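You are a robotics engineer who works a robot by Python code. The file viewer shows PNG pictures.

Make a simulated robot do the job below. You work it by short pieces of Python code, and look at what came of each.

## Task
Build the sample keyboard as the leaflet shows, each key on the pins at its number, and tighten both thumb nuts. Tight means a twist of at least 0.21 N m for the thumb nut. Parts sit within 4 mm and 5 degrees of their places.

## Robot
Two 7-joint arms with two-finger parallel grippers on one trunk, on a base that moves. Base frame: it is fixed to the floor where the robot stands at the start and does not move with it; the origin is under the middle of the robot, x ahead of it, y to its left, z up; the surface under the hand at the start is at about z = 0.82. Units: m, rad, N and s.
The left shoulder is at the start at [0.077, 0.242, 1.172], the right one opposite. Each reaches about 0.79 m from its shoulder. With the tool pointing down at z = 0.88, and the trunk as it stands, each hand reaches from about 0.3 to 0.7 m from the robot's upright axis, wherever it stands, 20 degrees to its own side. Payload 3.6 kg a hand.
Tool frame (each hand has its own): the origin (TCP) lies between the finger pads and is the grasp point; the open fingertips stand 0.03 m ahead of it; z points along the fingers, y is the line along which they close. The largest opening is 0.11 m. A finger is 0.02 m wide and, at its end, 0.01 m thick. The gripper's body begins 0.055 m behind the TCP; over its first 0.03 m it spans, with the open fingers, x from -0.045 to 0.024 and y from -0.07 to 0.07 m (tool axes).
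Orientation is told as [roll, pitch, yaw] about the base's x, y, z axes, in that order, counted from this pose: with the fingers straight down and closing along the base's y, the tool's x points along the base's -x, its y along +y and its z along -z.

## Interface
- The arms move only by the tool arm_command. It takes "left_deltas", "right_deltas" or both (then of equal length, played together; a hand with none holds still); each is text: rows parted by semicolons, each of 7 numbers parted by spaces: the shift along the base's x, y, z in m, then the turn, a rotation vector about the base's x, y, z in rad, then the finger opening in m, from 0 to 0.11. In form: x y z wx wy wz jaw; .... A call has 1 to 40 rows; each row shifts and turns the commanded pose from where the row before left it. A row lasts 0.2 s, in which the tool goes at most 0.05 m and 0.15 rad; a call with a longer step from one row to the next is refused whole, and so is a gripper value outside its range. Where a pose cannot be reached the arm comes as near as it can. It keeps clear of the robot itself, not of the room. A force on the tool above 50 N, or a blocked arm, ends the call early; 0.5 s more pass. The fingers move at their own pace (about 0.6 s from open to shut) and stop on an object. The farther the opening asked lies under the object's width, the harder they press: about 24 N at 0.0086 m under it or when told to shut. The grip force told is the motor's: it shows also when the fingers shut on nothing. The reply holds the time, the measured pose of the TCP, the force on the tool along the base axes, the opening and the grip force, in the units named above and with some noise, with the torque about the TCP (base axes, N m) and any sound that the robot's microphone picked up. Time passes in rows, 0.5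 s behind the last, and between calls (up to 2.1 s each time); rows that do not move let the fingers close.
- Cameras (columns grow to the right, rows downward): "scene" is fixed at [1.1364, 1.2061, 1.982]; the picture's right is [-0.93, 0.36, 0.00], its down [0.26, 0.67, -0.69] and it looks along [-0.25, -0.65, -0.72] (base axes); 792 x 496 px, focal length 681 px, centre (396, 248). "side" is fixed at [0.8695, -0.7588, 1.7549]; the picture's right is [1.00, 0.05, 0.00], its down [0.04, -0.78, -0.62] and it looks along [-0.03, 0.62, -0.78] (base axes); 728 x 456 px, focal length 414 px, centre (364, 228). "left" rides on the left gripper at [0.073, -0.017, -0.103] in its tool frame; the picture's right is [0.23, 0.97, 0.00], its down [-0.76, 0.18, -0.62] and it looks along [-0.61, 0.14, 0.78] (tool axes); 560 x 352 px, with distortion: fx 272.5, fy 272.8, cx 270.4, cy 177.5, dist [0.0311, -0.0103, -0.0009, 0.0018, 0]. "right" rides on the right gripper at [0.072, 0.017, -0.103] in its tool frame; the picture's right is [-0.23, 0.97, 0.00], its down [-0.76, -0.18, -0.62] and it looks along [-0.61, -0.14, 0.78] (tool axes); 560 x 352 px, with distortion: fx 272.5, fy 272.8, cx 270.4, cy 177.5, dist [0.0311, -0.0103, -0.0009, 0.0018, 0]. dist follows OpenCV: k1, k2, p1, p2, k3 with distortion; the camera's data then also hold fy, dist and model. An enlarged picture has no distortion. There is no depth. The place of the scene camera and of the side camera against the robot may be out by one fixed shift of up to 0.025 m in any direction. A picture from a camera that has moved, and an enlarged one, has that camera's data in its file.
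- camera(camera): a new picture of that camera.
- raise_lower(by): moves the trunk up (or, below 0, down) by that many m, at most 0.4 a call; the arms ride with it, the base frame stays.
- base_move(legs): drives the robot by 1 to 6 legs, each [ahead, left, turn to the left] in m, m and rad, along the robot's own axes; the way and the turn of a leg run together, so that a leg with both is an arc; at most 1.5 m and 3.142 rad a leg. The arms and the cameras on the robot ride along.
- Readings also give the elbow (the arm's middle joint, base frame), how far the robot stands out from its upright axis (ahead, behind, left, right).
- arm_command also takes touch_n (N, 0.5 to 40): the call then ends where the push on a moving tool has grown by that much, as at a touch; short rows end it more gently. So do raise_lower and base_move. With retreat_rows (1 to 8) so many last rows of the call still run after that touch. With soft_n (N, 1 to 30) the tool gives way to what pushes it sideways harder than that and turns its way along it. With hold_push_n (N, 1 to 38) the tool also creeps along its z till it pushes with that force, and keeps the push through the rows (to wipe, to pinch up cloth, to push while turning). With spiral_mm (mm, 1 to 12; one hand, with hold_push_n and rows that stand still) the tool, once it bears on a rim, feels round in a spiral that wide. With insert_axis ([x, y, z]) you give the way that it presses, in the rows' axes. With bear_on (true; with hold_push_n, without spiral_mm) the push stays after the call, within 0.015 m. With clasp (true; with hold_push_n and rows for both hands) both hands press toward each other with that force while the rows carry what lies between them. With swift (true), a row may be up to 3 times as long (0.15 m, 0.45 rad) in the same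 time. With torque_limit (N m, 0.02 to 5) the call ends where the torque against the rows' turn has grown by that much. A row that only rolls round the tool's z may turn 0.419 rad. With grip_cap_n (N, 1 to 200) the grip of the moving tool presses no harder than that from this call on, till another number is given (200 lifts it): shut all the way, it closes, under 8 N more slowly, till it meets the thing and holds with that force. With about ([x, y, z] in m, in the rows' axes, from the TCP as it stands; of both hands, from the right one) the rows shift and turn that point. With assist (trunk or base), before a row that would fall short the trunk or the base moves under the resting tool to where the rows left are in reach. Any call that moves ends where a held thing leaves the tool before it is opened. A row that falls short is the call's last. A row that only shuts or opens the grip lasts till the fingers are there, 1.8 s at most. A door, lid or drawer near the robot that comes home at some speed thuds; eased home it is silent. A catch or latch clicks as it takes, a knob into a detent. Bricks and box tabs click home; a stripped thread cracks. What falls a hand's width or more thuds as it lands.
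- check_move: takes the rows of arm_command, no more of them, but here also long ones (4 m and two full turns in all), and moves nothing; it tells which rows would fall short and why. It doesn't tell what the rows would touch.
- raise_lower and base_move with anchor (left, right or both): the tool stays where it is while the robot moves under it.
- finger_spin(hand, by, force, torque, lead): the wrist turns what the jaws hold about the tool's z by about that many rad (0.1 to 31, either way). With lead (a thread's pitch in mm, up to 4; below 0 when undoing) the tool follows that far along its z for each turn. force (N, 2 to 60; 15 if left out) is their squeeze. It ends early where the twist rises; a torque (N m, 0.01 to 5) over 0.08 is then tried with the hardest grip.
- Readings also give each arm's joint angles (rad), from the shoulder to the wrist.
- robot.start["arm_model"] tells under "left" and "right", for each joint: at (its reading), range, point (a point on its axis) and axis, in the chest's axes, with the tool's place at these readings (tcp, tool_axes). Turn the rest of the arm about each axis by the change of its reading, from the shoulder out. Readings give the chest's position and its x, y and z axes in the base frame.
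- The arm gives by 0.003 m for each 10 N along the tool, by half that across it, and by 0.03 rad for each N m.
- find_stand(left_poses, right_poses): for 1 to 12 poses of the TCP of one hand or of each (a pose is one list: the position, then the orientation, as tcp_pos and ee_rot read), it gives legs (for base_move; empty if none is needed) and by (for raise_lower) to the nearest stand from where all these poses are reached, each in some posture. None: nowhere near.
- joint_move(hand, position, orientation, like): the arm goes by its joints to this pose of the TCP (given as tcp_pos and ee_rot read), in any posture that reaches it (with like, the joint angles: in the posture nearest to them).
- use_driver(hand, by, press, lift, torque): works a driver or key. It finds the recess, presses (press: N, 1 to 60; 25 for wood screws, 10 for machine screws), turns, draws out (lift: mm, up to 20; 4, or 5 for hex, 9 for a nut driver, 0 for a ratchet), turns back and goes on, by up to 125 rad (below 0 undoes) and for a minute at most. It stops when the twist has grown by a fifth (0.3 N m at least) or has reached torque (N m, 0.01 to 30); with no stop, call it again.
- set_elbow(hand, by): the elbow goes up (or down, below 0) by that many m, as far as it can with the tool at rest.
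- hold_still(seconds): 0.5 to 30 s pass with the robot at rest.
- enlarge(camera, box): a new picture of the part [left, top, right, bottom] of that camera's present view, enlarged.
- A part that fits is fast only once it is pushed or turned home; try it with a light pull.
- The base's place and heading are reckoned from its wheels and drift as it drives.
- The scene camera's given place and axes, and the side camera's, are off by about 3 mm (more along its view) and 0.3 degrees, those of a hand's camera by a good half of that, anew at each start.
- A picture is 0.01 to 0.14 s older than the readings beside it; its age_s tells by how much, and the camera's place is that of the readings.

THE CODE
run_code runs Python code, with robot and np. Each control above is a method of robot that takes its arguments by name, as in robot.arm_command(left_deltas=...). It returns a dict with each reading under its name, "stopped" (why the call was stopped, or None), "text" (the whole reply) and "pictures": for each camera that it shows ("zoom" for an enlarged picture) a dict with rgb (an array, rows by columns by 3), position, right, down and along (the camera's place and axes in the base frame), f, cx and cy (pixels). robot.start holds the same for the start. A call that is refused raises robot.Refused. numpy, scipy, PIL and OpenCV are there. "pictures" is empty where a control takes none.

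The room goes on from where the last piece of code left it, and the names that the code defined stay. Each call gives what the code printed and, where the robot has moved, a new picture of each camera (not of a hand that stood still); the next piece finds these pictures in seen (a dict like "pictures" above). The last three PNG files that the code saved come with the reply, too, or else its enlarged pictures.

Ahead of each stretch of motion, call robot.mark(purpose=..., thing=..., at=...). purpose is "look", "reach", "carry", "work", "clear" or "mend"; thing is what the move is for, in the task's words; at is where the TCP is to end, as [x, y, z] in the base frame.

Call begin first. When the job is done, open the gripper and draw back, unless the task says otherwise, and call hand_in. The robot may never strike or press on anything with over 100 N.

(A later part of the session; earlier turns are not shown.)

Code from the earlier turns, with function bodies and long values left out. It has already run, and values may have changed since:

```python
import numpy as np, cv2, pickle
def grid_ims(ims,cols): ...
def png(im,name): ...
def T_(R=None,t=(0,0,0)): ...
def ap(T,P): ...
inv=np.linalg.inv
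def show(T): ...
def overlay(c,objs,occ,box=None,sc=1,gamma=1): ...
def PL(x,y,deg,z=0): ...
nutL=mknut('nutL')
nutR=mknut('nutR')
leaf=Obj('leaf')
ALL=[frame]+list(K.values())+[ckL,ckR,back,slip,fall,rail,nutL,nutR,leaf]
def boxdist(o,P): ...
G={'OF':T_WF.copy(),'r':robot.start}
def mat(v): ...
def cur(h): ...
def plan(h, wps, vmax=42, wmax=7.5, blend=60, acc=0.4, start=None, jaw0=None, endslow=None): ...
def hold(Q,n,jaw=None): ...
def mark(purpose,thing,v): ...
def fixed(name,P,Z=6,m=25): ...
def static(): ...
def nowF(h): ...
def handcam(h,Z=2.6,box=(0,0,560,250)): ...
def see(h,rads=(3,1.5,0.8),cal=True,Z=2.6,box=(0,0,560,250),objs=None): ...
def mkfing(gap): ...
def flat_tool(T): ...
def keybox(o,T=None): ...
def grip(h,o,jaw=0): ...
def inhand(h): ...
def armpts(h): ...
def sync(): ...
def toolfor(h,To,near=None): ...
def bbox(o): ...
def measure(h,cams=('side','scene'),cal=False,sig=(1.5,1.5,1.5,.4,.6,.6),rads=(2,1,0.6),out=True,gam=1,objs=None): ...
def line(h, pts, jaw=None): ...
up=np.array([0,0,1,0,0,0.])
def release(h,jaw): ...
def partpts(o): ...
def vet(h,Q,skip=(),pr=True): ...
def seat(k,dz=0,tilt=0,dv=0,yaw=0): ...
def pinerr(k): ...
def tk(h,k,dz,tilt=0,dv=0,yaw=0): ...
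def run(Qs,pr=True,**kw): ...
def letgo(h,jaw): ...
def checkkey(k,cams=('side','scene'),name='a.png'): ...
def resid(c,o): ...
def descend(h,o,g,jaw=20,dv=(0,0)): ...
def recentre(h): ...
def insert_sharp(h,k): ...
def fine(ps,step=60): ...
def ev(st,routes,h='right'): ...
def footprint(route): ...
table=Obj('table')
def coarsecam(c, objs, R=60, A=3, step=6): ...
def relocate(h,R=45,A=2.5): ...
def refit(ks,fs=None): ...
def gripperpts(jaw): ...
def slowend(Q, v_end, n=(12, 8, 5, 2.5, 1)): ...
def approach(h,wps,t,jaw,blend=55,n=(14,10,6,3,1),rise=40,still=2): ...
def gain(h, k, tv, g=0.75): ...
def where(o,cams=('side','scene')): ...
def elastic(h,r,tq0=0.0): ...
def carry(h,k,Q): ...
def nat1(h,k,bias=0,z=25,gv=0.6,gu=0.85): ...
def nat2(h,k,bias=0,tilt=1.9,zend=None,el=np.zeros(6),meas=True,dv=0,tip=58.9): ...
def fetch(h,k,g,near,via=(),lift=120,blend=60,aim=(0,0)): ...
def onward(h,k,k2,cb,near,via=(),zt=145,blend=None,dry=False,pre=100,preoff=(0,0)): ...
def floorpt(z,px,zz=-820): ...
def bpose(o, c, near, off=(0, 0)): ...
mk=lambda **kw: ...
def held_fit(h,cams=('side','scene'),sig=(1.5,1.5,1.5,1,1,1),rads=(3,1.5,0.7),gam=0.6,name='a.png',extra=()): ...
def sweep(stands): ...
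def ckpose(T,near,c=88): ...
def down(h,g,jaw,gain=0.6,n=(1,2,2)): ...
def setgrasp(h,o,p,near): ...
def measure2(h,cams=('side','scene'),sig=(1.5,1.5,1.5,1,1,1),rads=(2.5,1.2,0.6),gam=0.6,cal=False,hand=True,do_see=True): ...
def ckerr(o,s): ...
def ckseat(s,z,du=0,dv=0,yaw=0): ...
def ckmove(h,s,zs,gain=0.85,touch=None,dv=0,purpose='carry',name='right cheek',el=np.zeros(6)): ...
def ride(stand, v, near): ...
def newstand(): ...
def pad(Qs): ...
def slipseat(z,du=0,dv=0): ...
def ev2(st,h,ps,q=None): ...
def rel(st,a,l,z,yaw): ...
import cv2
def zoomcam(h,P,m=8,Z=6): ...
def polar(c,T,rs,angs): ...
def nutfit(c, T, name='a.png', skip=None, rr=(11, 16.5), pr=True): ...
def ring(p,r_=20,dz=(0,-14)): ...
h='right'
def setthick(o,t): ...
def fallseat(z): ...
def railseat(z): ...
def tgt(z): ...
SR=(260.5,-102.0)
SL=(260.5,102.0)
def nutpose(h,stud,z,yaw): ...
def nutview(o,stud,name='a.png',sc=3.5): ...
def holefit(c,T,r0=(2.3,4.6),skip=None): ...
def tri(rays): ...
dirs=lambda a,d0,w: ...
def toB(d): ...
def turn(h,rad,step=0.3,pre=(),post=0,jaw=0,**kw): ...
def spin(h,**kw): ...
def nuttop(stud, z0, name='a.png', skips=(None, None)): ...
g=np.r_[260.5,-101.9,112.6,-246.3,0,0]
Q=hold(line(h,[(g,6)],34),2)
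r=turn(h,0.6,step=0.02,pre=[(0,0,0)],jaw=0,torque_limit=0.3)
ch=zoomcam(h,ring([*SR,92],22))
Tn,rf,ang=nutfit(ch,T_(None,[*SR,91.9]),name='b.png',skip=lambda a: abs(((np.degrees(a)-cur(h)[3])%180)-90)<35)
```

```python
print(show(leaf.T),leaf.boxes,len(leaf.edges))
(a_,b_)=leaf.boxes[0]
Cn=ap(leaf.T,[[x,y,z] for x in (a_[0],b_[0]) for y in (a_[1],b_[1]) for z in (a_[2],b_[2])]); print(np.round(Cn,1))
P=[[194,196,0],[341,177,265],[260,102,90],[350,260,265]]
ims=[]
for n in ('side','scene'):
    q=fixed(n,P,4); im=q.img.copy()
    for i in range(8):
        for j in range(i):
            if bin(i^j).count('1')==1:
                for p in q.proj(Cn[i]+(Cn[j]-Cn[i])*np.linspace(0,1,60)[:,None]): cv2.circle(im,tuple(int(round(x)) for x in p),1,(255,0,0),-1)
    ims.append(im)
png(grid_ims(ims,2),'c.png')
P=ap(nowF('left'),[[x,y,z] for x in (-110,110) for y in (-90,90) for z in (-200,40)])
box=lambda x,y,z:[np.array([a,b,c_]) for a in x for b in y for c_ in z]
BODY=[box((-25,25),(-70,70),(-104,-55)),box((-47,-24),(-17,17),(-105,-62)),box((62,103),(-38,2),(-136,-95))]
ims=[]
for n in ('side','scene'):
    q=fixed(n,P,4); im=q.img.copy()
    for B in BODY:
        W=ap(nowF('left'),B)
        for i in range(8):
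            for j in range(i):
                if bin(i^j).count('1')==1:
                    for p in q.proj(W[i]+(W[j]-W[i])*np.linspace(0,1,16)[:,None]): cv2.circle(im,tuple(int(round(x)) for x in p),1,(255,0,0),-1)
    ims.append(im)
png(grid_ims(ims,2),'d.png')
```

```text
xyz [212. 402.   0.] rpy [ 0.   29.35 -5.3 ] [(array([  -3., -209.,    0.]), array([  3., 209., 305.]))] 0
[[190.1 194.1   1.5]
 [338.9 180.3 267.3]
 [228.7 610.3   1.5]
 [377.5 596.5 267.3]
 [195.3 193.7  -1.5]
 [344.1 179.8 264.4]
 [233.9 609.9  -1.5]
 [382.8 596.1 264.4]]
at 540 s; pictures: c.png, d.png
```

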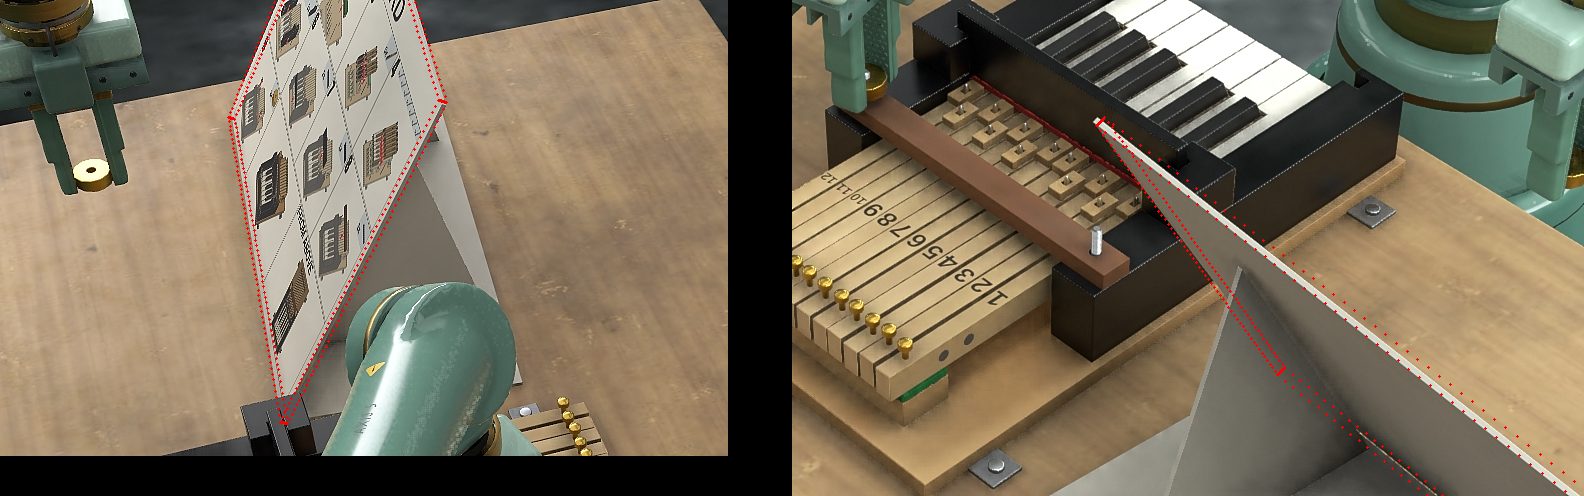

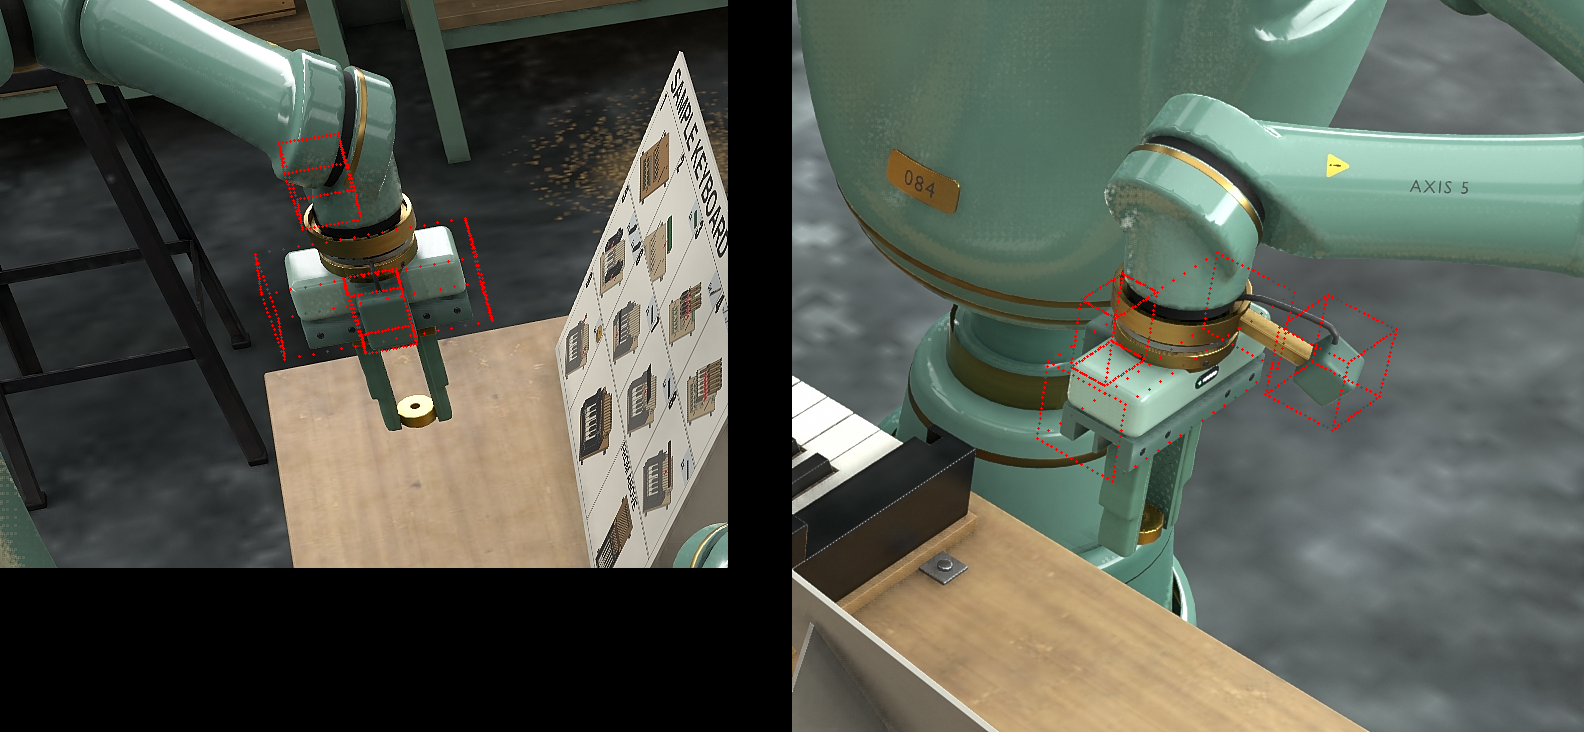

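```python
def boxpts(x,y,z,s=4):
    return np.array([[a,b,c_] for a in np.linspace(*x,max(2,int(np.ptp(x)/s))) for b in np.linspace(*y,max(2,int(np.ptp(y)/s))) for c_ in np.linspace(*z,max(2,int(np.ptp(z)/s)))])
GP=np.vstack([boxpts((-25,25),(-58,58),(-104,-55)),boxpts((-47,-24),(-17,17),(-105,-62)),boxpts((62,103),(-38,2),(-136,-95))])
for z in (111,117): print(z,[(yaw,int(boxdist(leaf,ap(mat(np.r_[260.5,102,z,yaw,0,0,0]),GP)).min())) for yaw in range(80,-181,-10)])
hl='left'
I=G['inhand'][hl]; print(show(I))
t=nutpose(hl,SL,103,62); v=cur(hl); print(v,t)
QL=plan(hl,[(np.r_[170,150,182,-20,0,0],0),(t+[-14,0,28,-8,0,0],0),(t+12*up,0),(t+3*up,0)],blend=[60,20,7],endslow=0.6)
QL=hold(slowend(QL,t,(2,1)),2)
vet(hl,QL)
print(np.round([boxdist(leaf,ap(mat(q),GP)).min() for q in QL]))
```

```text
111 [(80, 39), (70, 39), (60, 37), (50, 37), (40, 39), (30, 33), (20, 26), (10, 23), (0, 25), (-10, 28), (-20, 27), (-30, 24), (-40, 23), (-50, 26), (-60, 31), (-70, 37), (-80, 45), (-90, 36), (-100, 22), (-110, 7), (-120, 0), (-130, 0), (-140, 0), (-150, 0), (-160, 10), (-170, 23), (-180, 25)]
117 [(80, 39), (70, 40), (60, 38), (50, 37), (40, 39), (30, 35), (20, 27), (10, 23), (0, 25), (-10, 28), (-20, 28), (-30, 26), (-40, 23), (-50, 26), (-60, 31), (-70, 37), (-80, 45), (-90, 39), (-100, 25), (-110, 10), (-120, 0), (-130, 0), (-140, 0), (-150, 0), (-160, 9), (-170, 23), (-180, 25)]
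xyz [ 0.18  0.07 33.  ] rpy [179.98  -0.02  -0.1 ]
[100.5992 304.2683 199.5667 -90.2225   0.4417   0.0486] [260.6424 102.1227 136.0001  62.       0.       0.    ]
arm-leaf 144 142 137 130 122 113 105 97 88 81 77 73 69 65 62 59 57 55 55 56 57 59 53 48 48 47 47 47
grip-obj 134gus 131gus 124gus 115gus 106gus 100gus 95gus 92gus 83ckL 71ckL 63ckL 55fall 50fall 47fall 43fall 40fall 41fall 44fall 46ckL 43frame 41frame 38frame 28frame 19frame 17frame 16frame 16frame 16frame
part-leaf 156 154 148 138 129 121 112 104 95 88 84 80 77 73 69 67 65 64 64 65 68 70 70 70 70 70 70 70
part-obj 143gus 141gus 135gus 126gus 120gus 115gus 113gus 99ckL 85ckL 73ckL 63ckL 58ckL 54fall 51fall 46fall 41fall 39fall 40fall 43ckL 41frame 38frame 35frame 25frame 17frame 16frame 16frame 16frame 16frame
part-chest 250 250 247 245 243 243 240 238 236 236 236 239 245 251 258 265 272 277 282 287 293 300 312 315 315 316 316 316
every row is in reach j7 [-0.04  2.63] j4 [1.52 2.29]
[158. 156. 149. 140. 131. 124. 117. 111. 106. 102.  98.  95.  90.  84.  78.  73.  69.  65.  63.  60.  58.  56.  47.  43.  43.  43.  43.  43.]
at 540 s; pictures: scene, side
```

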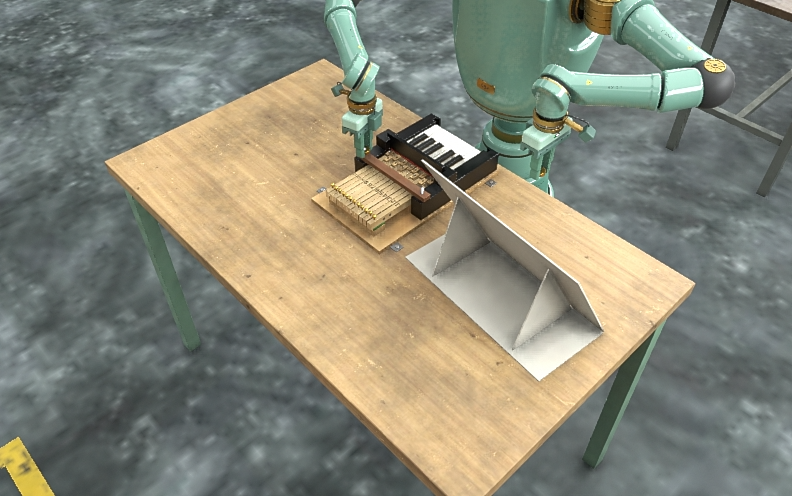

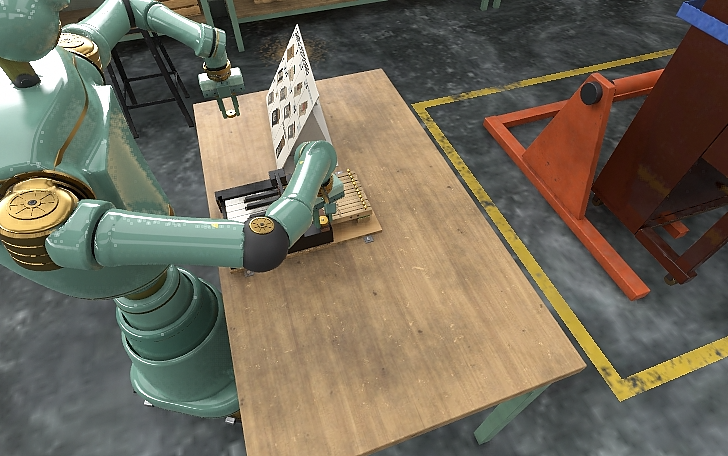

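```python
h='right'
nutR.T=PL(*SR,-6.5,77.9)
pkR=np.r_[rel((-240,-20,0),330,-390,200,-170),0,0]
mark('clear','thumb nut',pkR)
v=cur(h); r=run({h:hold(np.r_[v,0][None],1,40)},pr=False)
v=cur(h)
QR=plan(h,[(v+55*up,40),(pkR,40)],blend=28)
vet(h,QR,skip=(nutR,))
h='left'
t=nutpose(h,SL,103,62)
QL=plan(h,[(np.r_[170,150,182,-20,0,0],0),(t+[-14,0,28,-8,0,0],0),(t+12*up,0),(t+3*up,0)],blend=[60,20,7],endslow=0.6)
QL=hold(slowend(QL,t,(2,1)),2)
mark('carry','thumb nut',nutpose(h,SL,82,62))
r=run(pad({'left':QL,'right':QR}))
c=handcam(h)
png(overlay(c,[table,nutL]+static(),ALL,gamma=0.7),'b.png')
```

```text
TEXT: ["right joints allow a turn about the tool's z of: [1.396, -5.061]"]
arm-leaf 231 230 230 249 272 297 322 349 376 405 434 464 495 527 548 556
grip-obj 7rail 15rail 29frame 45frame 52frame 68ckR 78ckR 97ckR 120ckR 144ckR 169ckR 197ckR 224ckR 252ckR 270ckR 277ckR
every row is in reach j7 [ 1.9  -0.01] j4 [1.42 2.22]
TEXT: ["left joints allow a turn about the tool's z of: [5.76, -0.698]", "right joints allow a turn about the tool's z of: [2.967, -2.967]"]
left rows 27 read-cmd [ 1.2   3.16 -0.52 -0.28  0.04 -0.07] F [-0.23, 0.1, -0.42] tq [-0.02, 0.02, 0.0] gap 0.0253 q [1.571, 0.466, -1.777, 1.518, 1.962, -1.573, 2.618] elbow [102. 335. 400.]
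right rows 27 read-cmd [0.39 1.83 0.85 0.09 0.05 0.03] F [-0.32, -0.03, 0.42] tq [-0.04, -0.04, -0.01] gap 0.0401 q [1.801, 1.524, -1.868, 2.225, -2.194, 1.733, -0.009] elbow [-145. -573.  429.]
at 546 s; pictures: scene, right, left, side, b.png
```

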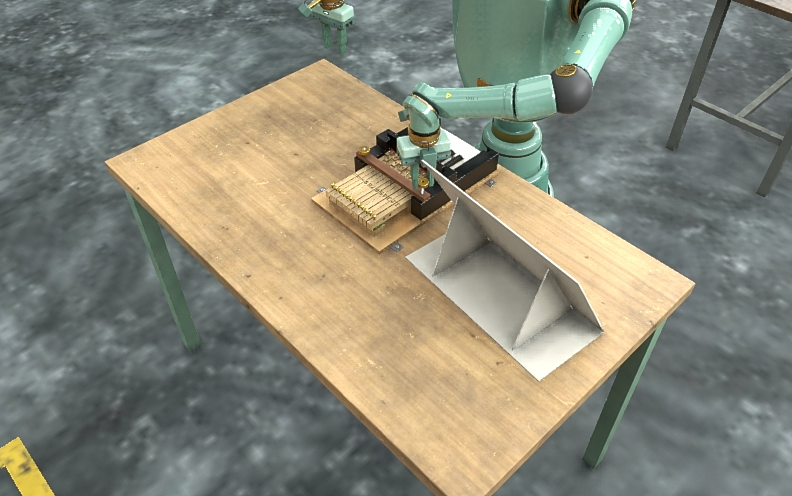

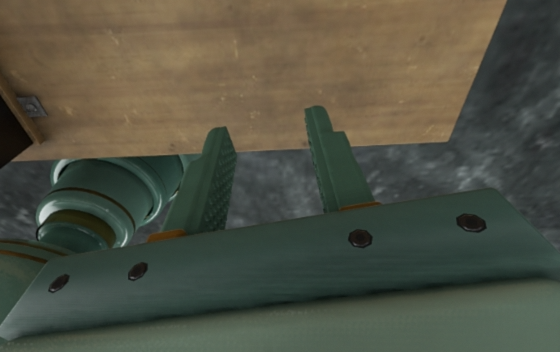

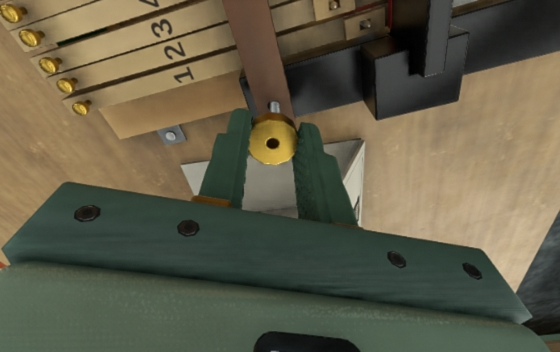

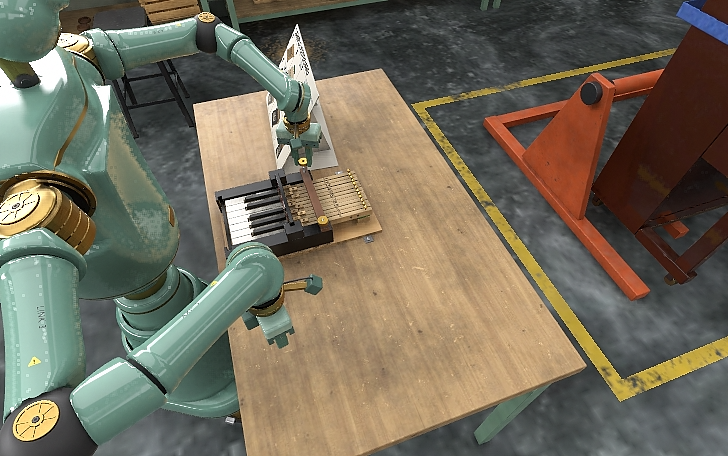

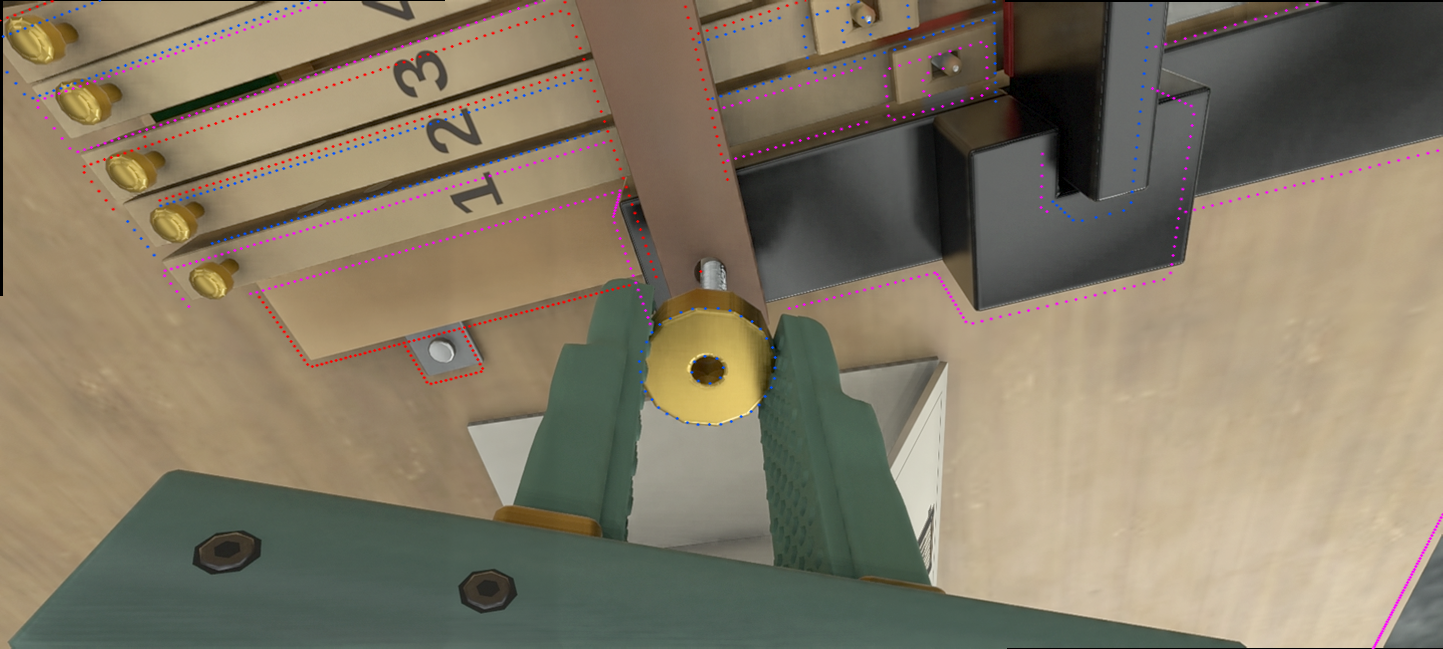

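```python
top=ap(nutL.T,[0,0,14])+[1,3,0]
qs=[fixed(n,ring(top,24,(20,-28))) for n in ('side','scene')]
ps=[holefit(q,T_(None,top),r0=(1.5,5.5)) for q in qs]; ps=[holefit(q,T_(None,p[0])) for q,p in zip(qs,ps)]; print(ps)
X,e=tri([(q.pos,p[0]) for q,p in zip(qs,ps)]); print(X,e)
G['D'][h]=T_(None,np.r_[(X-ap(nutL.T,[0,0,14]))[:2],0])@G['D'][h]; sync()
c=see(h,rads=(2,1.2,0.7),cal=False); sync()
png(overlay(c,[table,nutL]+static(),ALL,gamma=0.7),'b.png')
ch=zoomcam(h,ring(X,22)); p1=holefit(ch,T_(None,X))
X2,e=tri([(q.pos,p[0]) for q,p in zip(qs,ps)]+[(ch.pos,p1[0])]); print(X2,e,'in tool',ap(inv(nowF(h)),X2))
nutL.T=PL(X2[0],X2[1],0,X2[2]-14)
qs=nutview(nutL,SL,sc=3.5)
```

```text
[(array([262.8954, 105.4157, 116.9998]), np.float64(3.4247042252761437), np.float64(0.048165513452286035), np.int64(72)), (array([263.6126, 105.8268, 116.9998]), np.float64(3.2214748405404814), np.float64(0.07484109401856154), np.int64(72))]
[263.1085 105.5989 116.6795] [np.float64(0.21), np.float64(0.21)]
left shift [-0.3  -0.73 -0.16 -0.1  -0.02 -0.1 ] sd [0.06 0.05 0.12 0.09 0.08 0.04] [('frame', '94/108', 0.13), ('k1', '190/203', 0.08), ('k2', '165/165', 0.1), ('k3', '127/127', 0.11), ('k4', '89/89', 0.05), ('k5', '33/35', 0.11), ('ckL', '130/133', 0.21), ('fall', '21/33', 0.44), ('rail', '46/47', 0.15)]
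left seen at [262.88 105.1  135.86  61.66  -0.02  -0.08] reported [261.84 105.28 135.48  61.72   0.04  -0.07]
[262.9104 105.42   116.5387] [np.float64(0.34), np.float64(0.25), np.float64(0.31)] in tool [-0.284   0.1548 19.3192]
at 546 s; pictures: b.png, a.png
```

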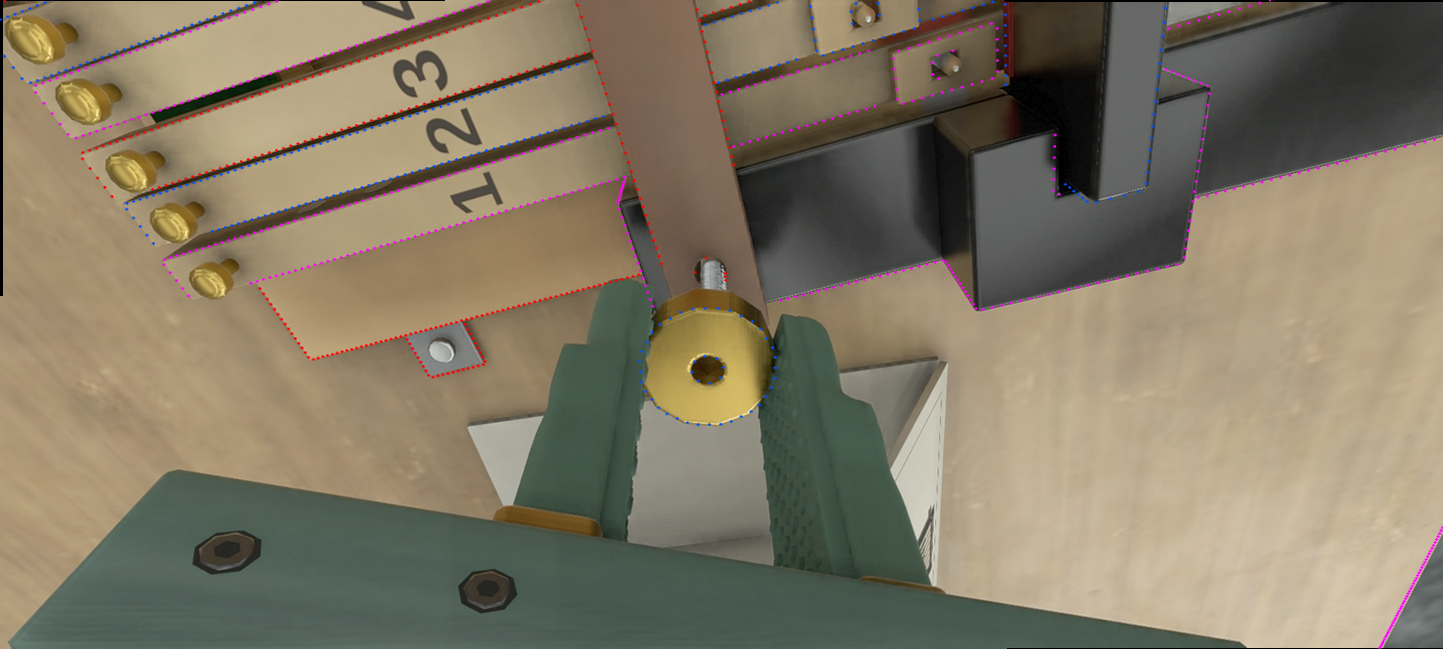

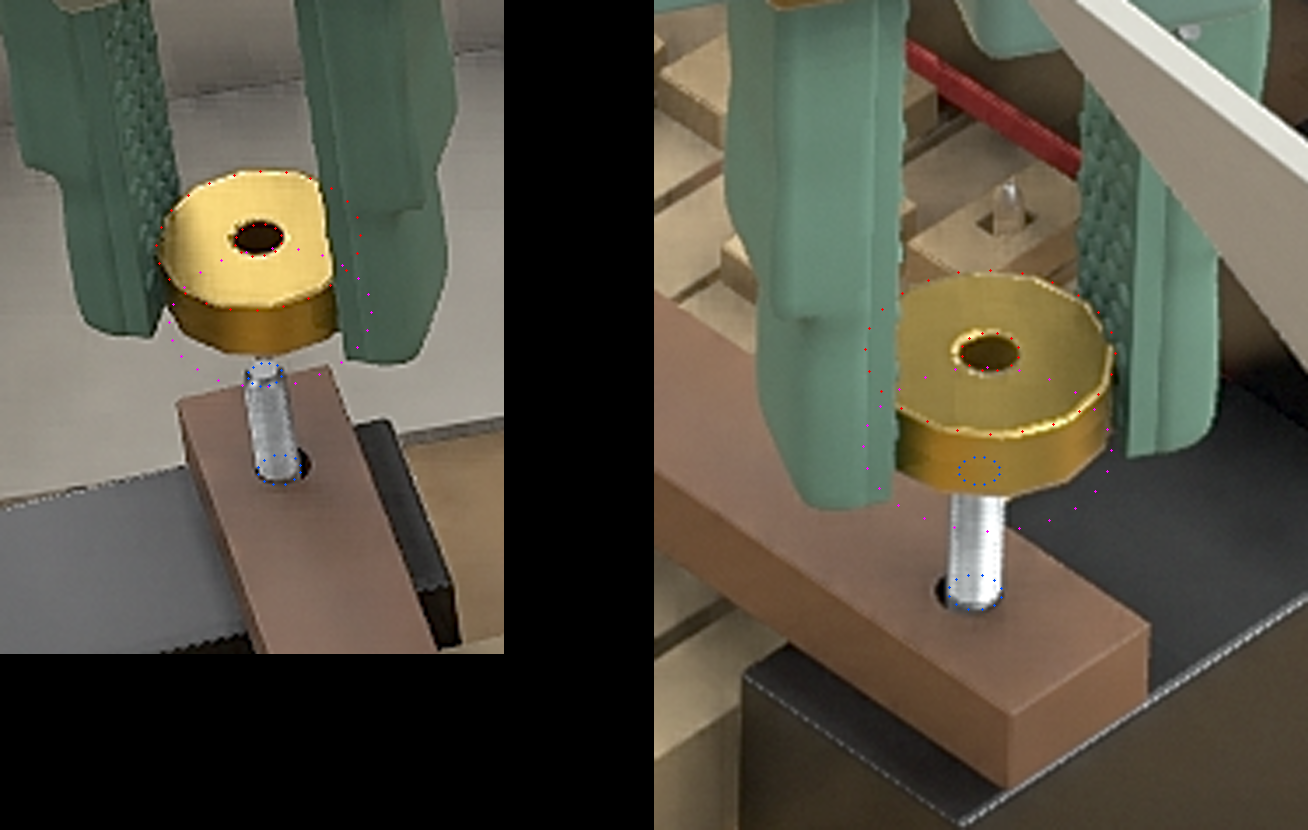

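```python
I=inv(nowF(h))@nutL.T; I[:3,3]=[-0.1,0.1,33.3]; G['inhand'][h]=I; sync()
v=cur(h); g=nutpose(h,SL,97.6,v[3]); g[:2]=v[:2]+0.85*(g-v)[:2]; g[4:]=v[4:]
r=run({h:hold(line(h,[(g,2)],0),2)})
c=see(h,cal=False); sync(); print(show(nutL.T))
qs=nutview(nutL,SL,sc=3.5)
```

```text
TEXT: ["left joints allow a turn about the tool's z of: [5.76, -0.698]"]
left rows 4 read-cmd [ 1.23 -1.43 -1.02  0.04 -0.03  0.1 ] F [0.1, 0.23, -0.53] tq [-0.01, 0.01, -0.03] gap 0.0253 q [1.562, 0.457, -1.78, 1.515, 1.95, -1.564, 2.621] elbow [103. 329. 394.]
left shift [ 1.05 -0.15 -0.09 -0.05 -0.1  -0.1 ] sd [0.06 0.05 0.12 0.09 0.08 0.04] [('frame', '96/101', 0.09), ('k1', '197/206', 0.09), ('k2', '172/172', 0.1), ('k3', '134/134', 0.09), ('k4', '99/99', 0.06), ('k5', '46/46', 0.1), ('k6', '4/4', 0.02), ('ckL', '124/127', 0.21), ('fall', '27/36', 0.41), ('rail', '48/49', 0.23)]
left seen at [261.83 102.26 130.82  61.65  -0.08  -0.04] reported [261.09 101.1  129.5   61.76   0.01   0.03]
xyz [261.81 102.35  97.52] rpy [-0.06  0.04 -0.01]
at 547 s; pictures: scene, left, side, a.png
```

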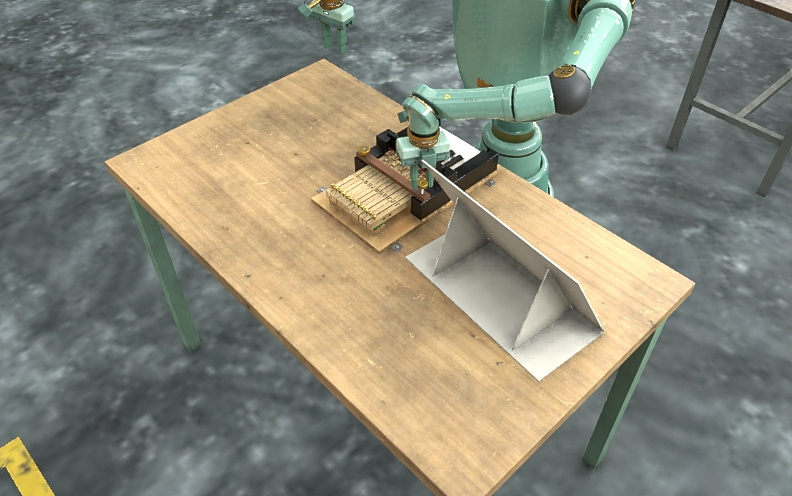

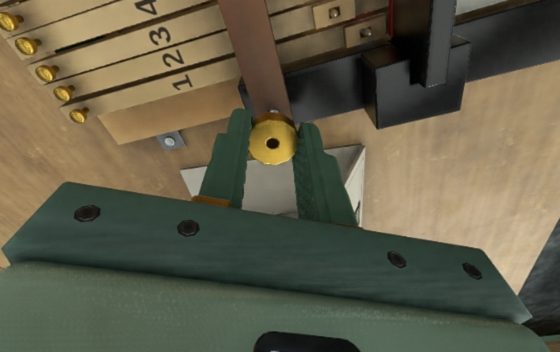

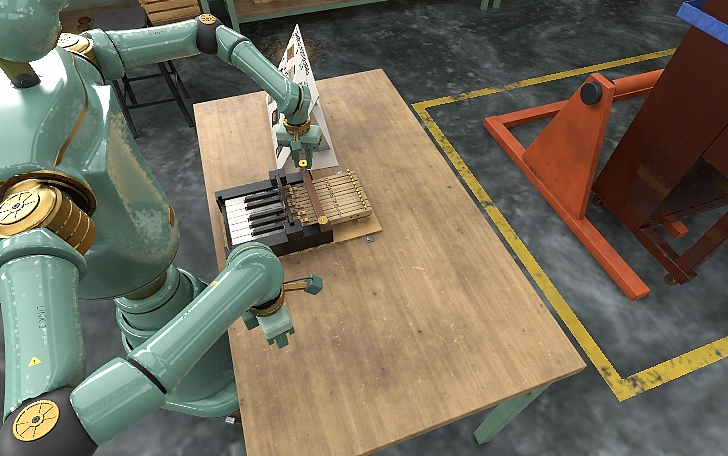

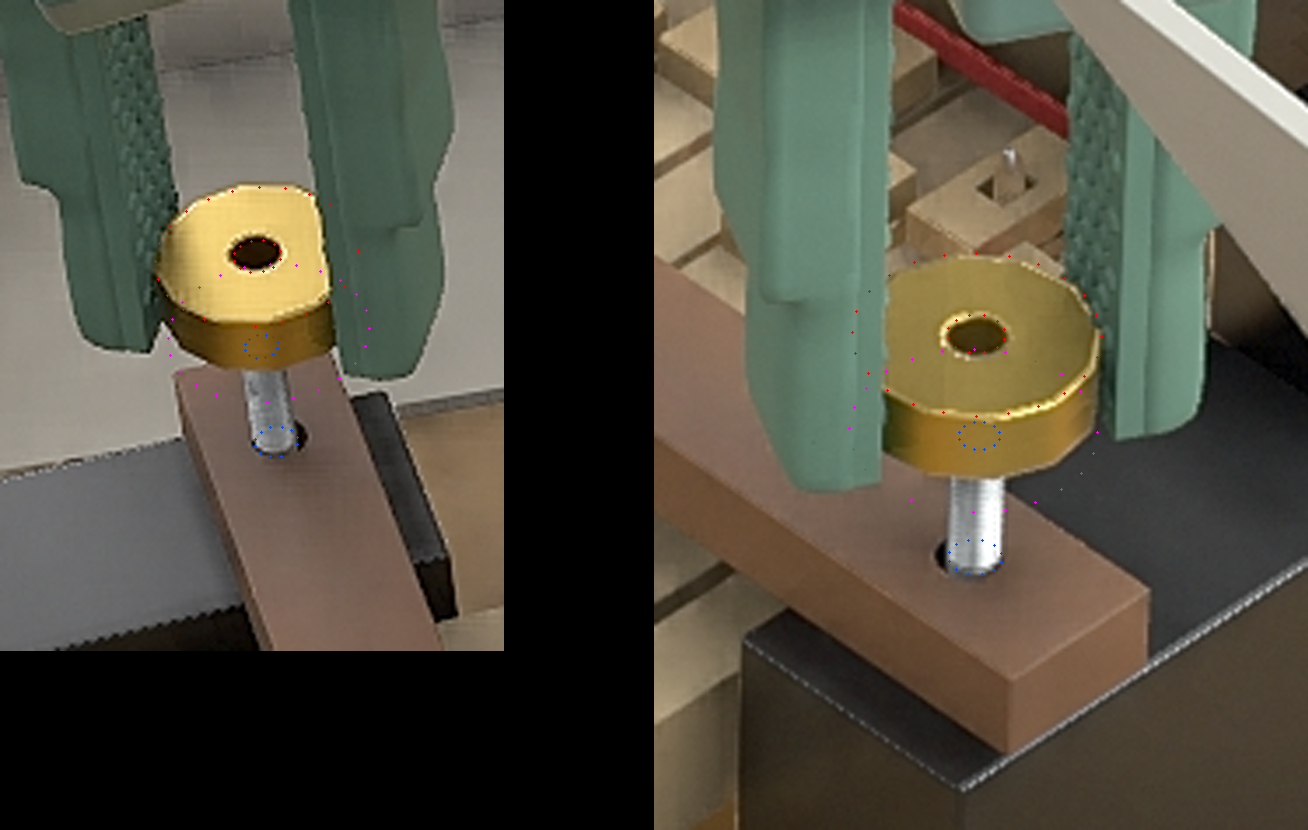

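```python
v=cur(h); g=nutpose(h,(260.5,101.9),96.8,v[3]); g[:2]=v[:2]+0.95*(g-v)[:2]; g[4:]=v[4:]
Q=line(h,[(g,1),(g-0.8*up,1),(g-4*up,2),(g-12*up,3),(g-17.5*up,4)],0)
r=run({h:Q},touch_n=3); print(r['stopped'])
c=see(h,cal=False); sync(); print(show(nutL.T))
qs=nutview(nutL,SL,sc=3.5)
```

```text
STOPPED: stopped in row 10 (left hand): the force on the tool changed by as much as was asked; the commanded pose now lies on the row's line, as far along as the tool got
TEXT: ["left joints allow a turn about the tool's z of: [5.76, -0.698]", "stopped in row 10 (left hand): the force on the tool changed by as much as was asked; the commanded pose now lies on the row's line, as far along as the tool got"]
left rows 11 read-cmd [-1.56  0.31  2.33 -0.    0.1   0.03] F [-0.8, 0.1, -2.0] tq [0.01, 0.04, 0.02] gap 0.0253 q [1.531, 0.449, -1.785, 1.497, 1.918, -1.539, 2.609] elbow [103. 330. 387.]
stopped in row 10 (left hand): the force on the tool changed by as much as was asked; the commanded pose now lies on the row's line, as far along as the tool got
left shift [ 1.43 -0.48  0.46 -0.07 -0.06 -0.07] sd [0.06 0.05 0.11 0.1  0.08 0.04] [('frame', '95/100', 0.11), ('k1', '204/210', 0.07), ('k2', '177/177', 0.06), ('k3', '139/139', 0.11), ('k4', '101/101', 0.07), ('k5', '42/42', 0.13), ('ckL', '108/110', 0.31), ('fall', '27/40', 0.34), ('rail', '46/46', 0.13)]
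left seen at [260.42 101.68 115.4   61.6   -0.01  -0.04] reported [258.28 100.96 113.62  61.76   0.11   0.06]
xyz [260.4 101.8  82.1] rpy [ 0.01  0.04 -0.06]
at 550 s; pictures: scene, left, side, a.png
```

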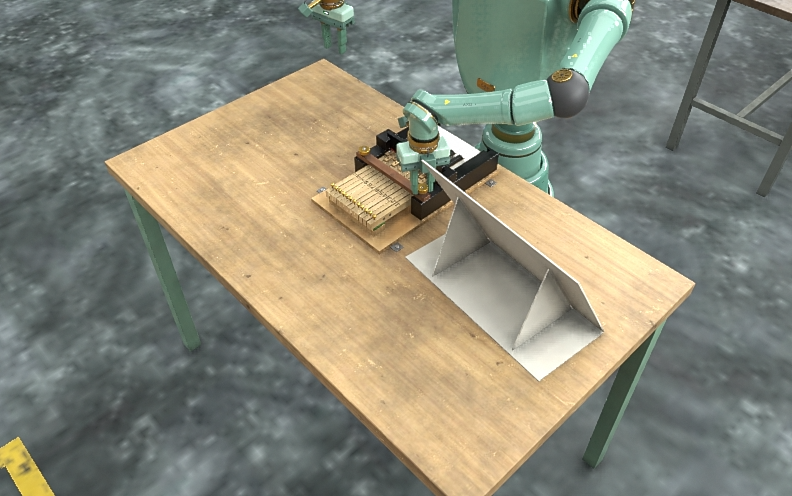

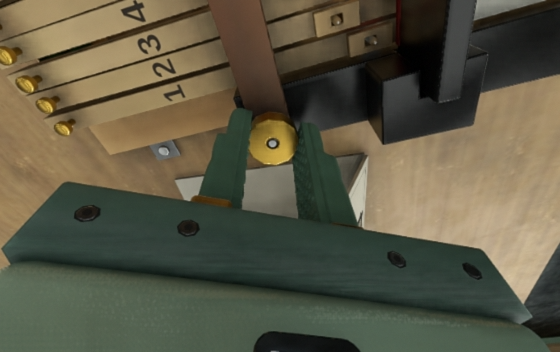

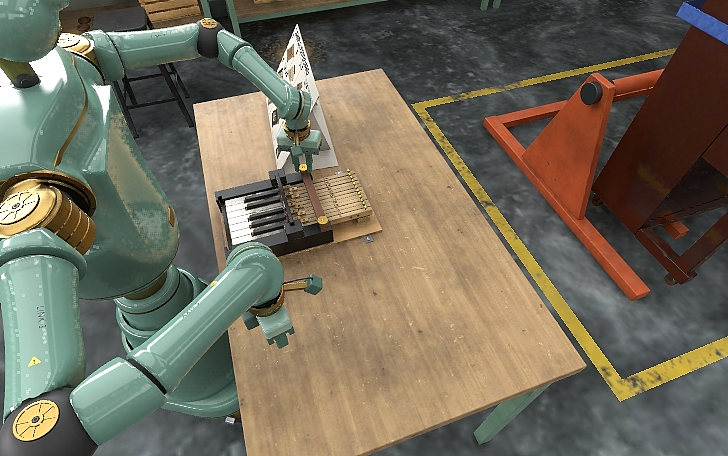

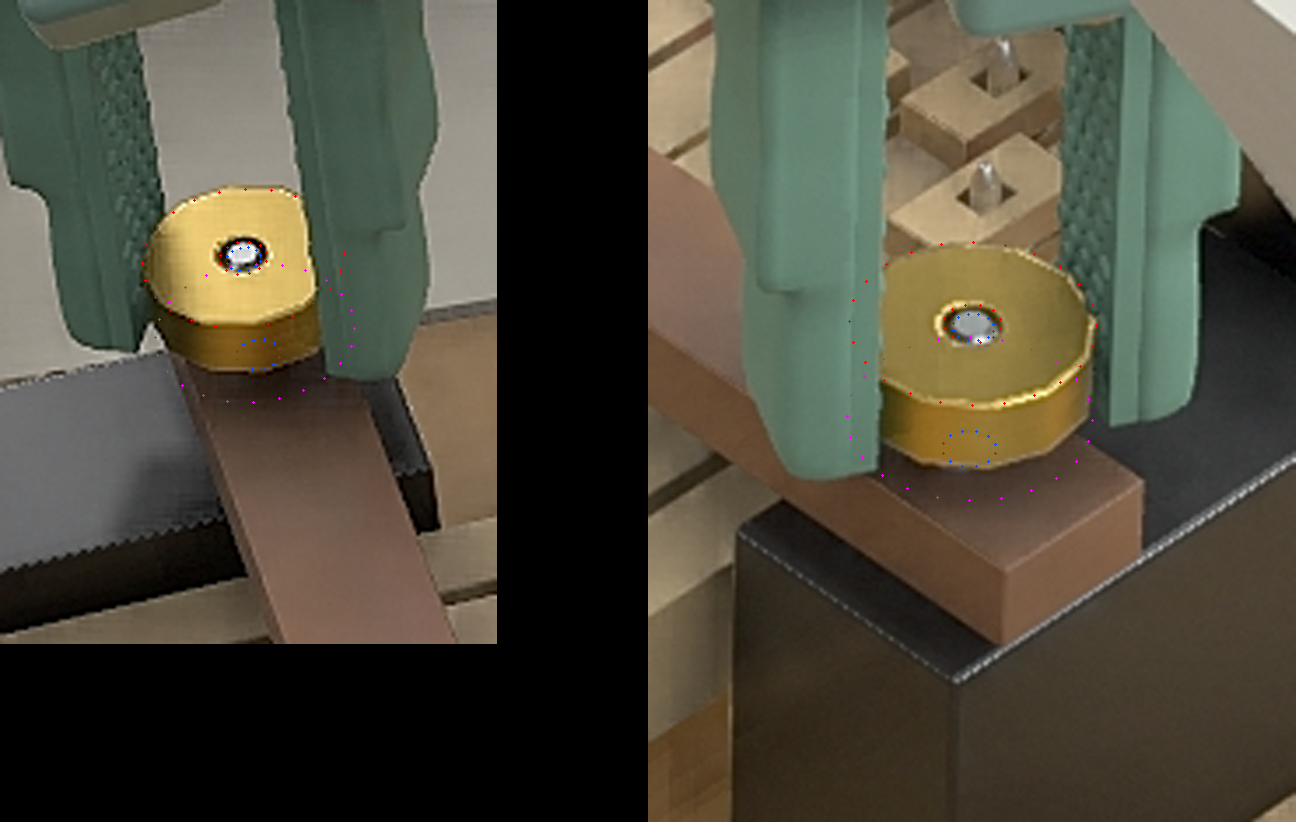

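```python
ch=zoomcam(h,ring([*SL,96],22)); Tn,rf,ang=nutfit(ch,T_(None,[*SL,96.1]),name='c.png',skip=lambda a: abs(((np.degrees(a)-cur(h)[3])%180)-90)<35)
o=nuttop(SL,96.1)
mark('work','thumb nut',np.r_[SL,111,0,0,0])
r=turn(h,np.radians(150),step=0.3,pre=[(0,0,0)],post=2,hold_push_n=4,torque_limit=0.15)
c=see(h,cal=False); sync(); print(show(nutL.T))
o=nuttop(SL,95.6)
ch=zoomcam(h,ring([*SL,96],22)); Tn,rf,ang=nutfit(ch,T_(None,[*SL,95.6]),name='b.png',skip=lambda a: abs(((np.degrees(a)-cur(h)[3])%180)-90)<35)
```

```text
nut top [260.26 101.6   96.1 ] flat r 13.37 flat normal 8.5 n 110 mad 0.021
[('side', np.float64(96.55), np.float64(13.14), np.float64(9.3)), ('scene', np.float64(95.91), np.float64(13.63), np.float64(8.5))] triangulated (array([260.3913, 102.1494,  96.1726]), [np.float64(0.4), np.float64(0.4)])
left TCP [261.26 101.91 116.03 271.94   0.07  -0.04] F [-3.0, 3.2, 2.9] tq [-0.03, 0.07, 0.03] gap 0.0253 23.9 q [1.353, 0.464, -1.52, 1.494, 1.843, -1.759, 0.052] elbow [ 91. 332. 347.]
TEXT: ["left joints allow a turn about the tool's z of: [3.142, -3.316]"]
None
left shift [-1.09  0.25 -1.09 -0.02  0.11  0.16] sd [0.05 0.06 0.08 0.09 0.06 0.05] [('frame', '193/199', 0.11), ('k1', '123/123', 0.22), ('k2', '124/124', 0.2), ('k3', '126/126', 0.08), ('k4', '123/123', 0.16), ('k5', '84/100', 0.18), ('k6', '44/48', 0.14), ('k7', '11/15', 0.17), ('k8', '6/12', 0.03), ('k9', '1/1', 0.06), ('k10', '4/4', 0.08), ('k12', '9/9', 0.16), ('ckL', '113/133', 0.37), ('back', '20/20', 0.23), ('fall', '28/47', 0.25), ('rail', '32/33', 0.23)]
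left seen at [260.24 102.17 114.94 272.03   0.05   0.03] reported [259.12 101.19 114.25 272.1    0.19   0.07]
xyz [260.33 102.1   81.64] rpy [  -0.04    0.09 -149.63]
[('side', np.float64(96.15), np.float64(13.25), np.float64(6.2)), ('scene', np.float64(95.46), np.float64(13.62), np.float64(9.5))] triangulated (array([260.4524, 102.1753,  95.7592]), [np.float64(0.38), np.float64(0.38)])
nut top [260.29 102.34  95.6 ] flat r 13.38 flat normal 8.7 n 109 mad 0.031
at 552 s; pictures: scene, left, side, c.png, _.png, b.png
```

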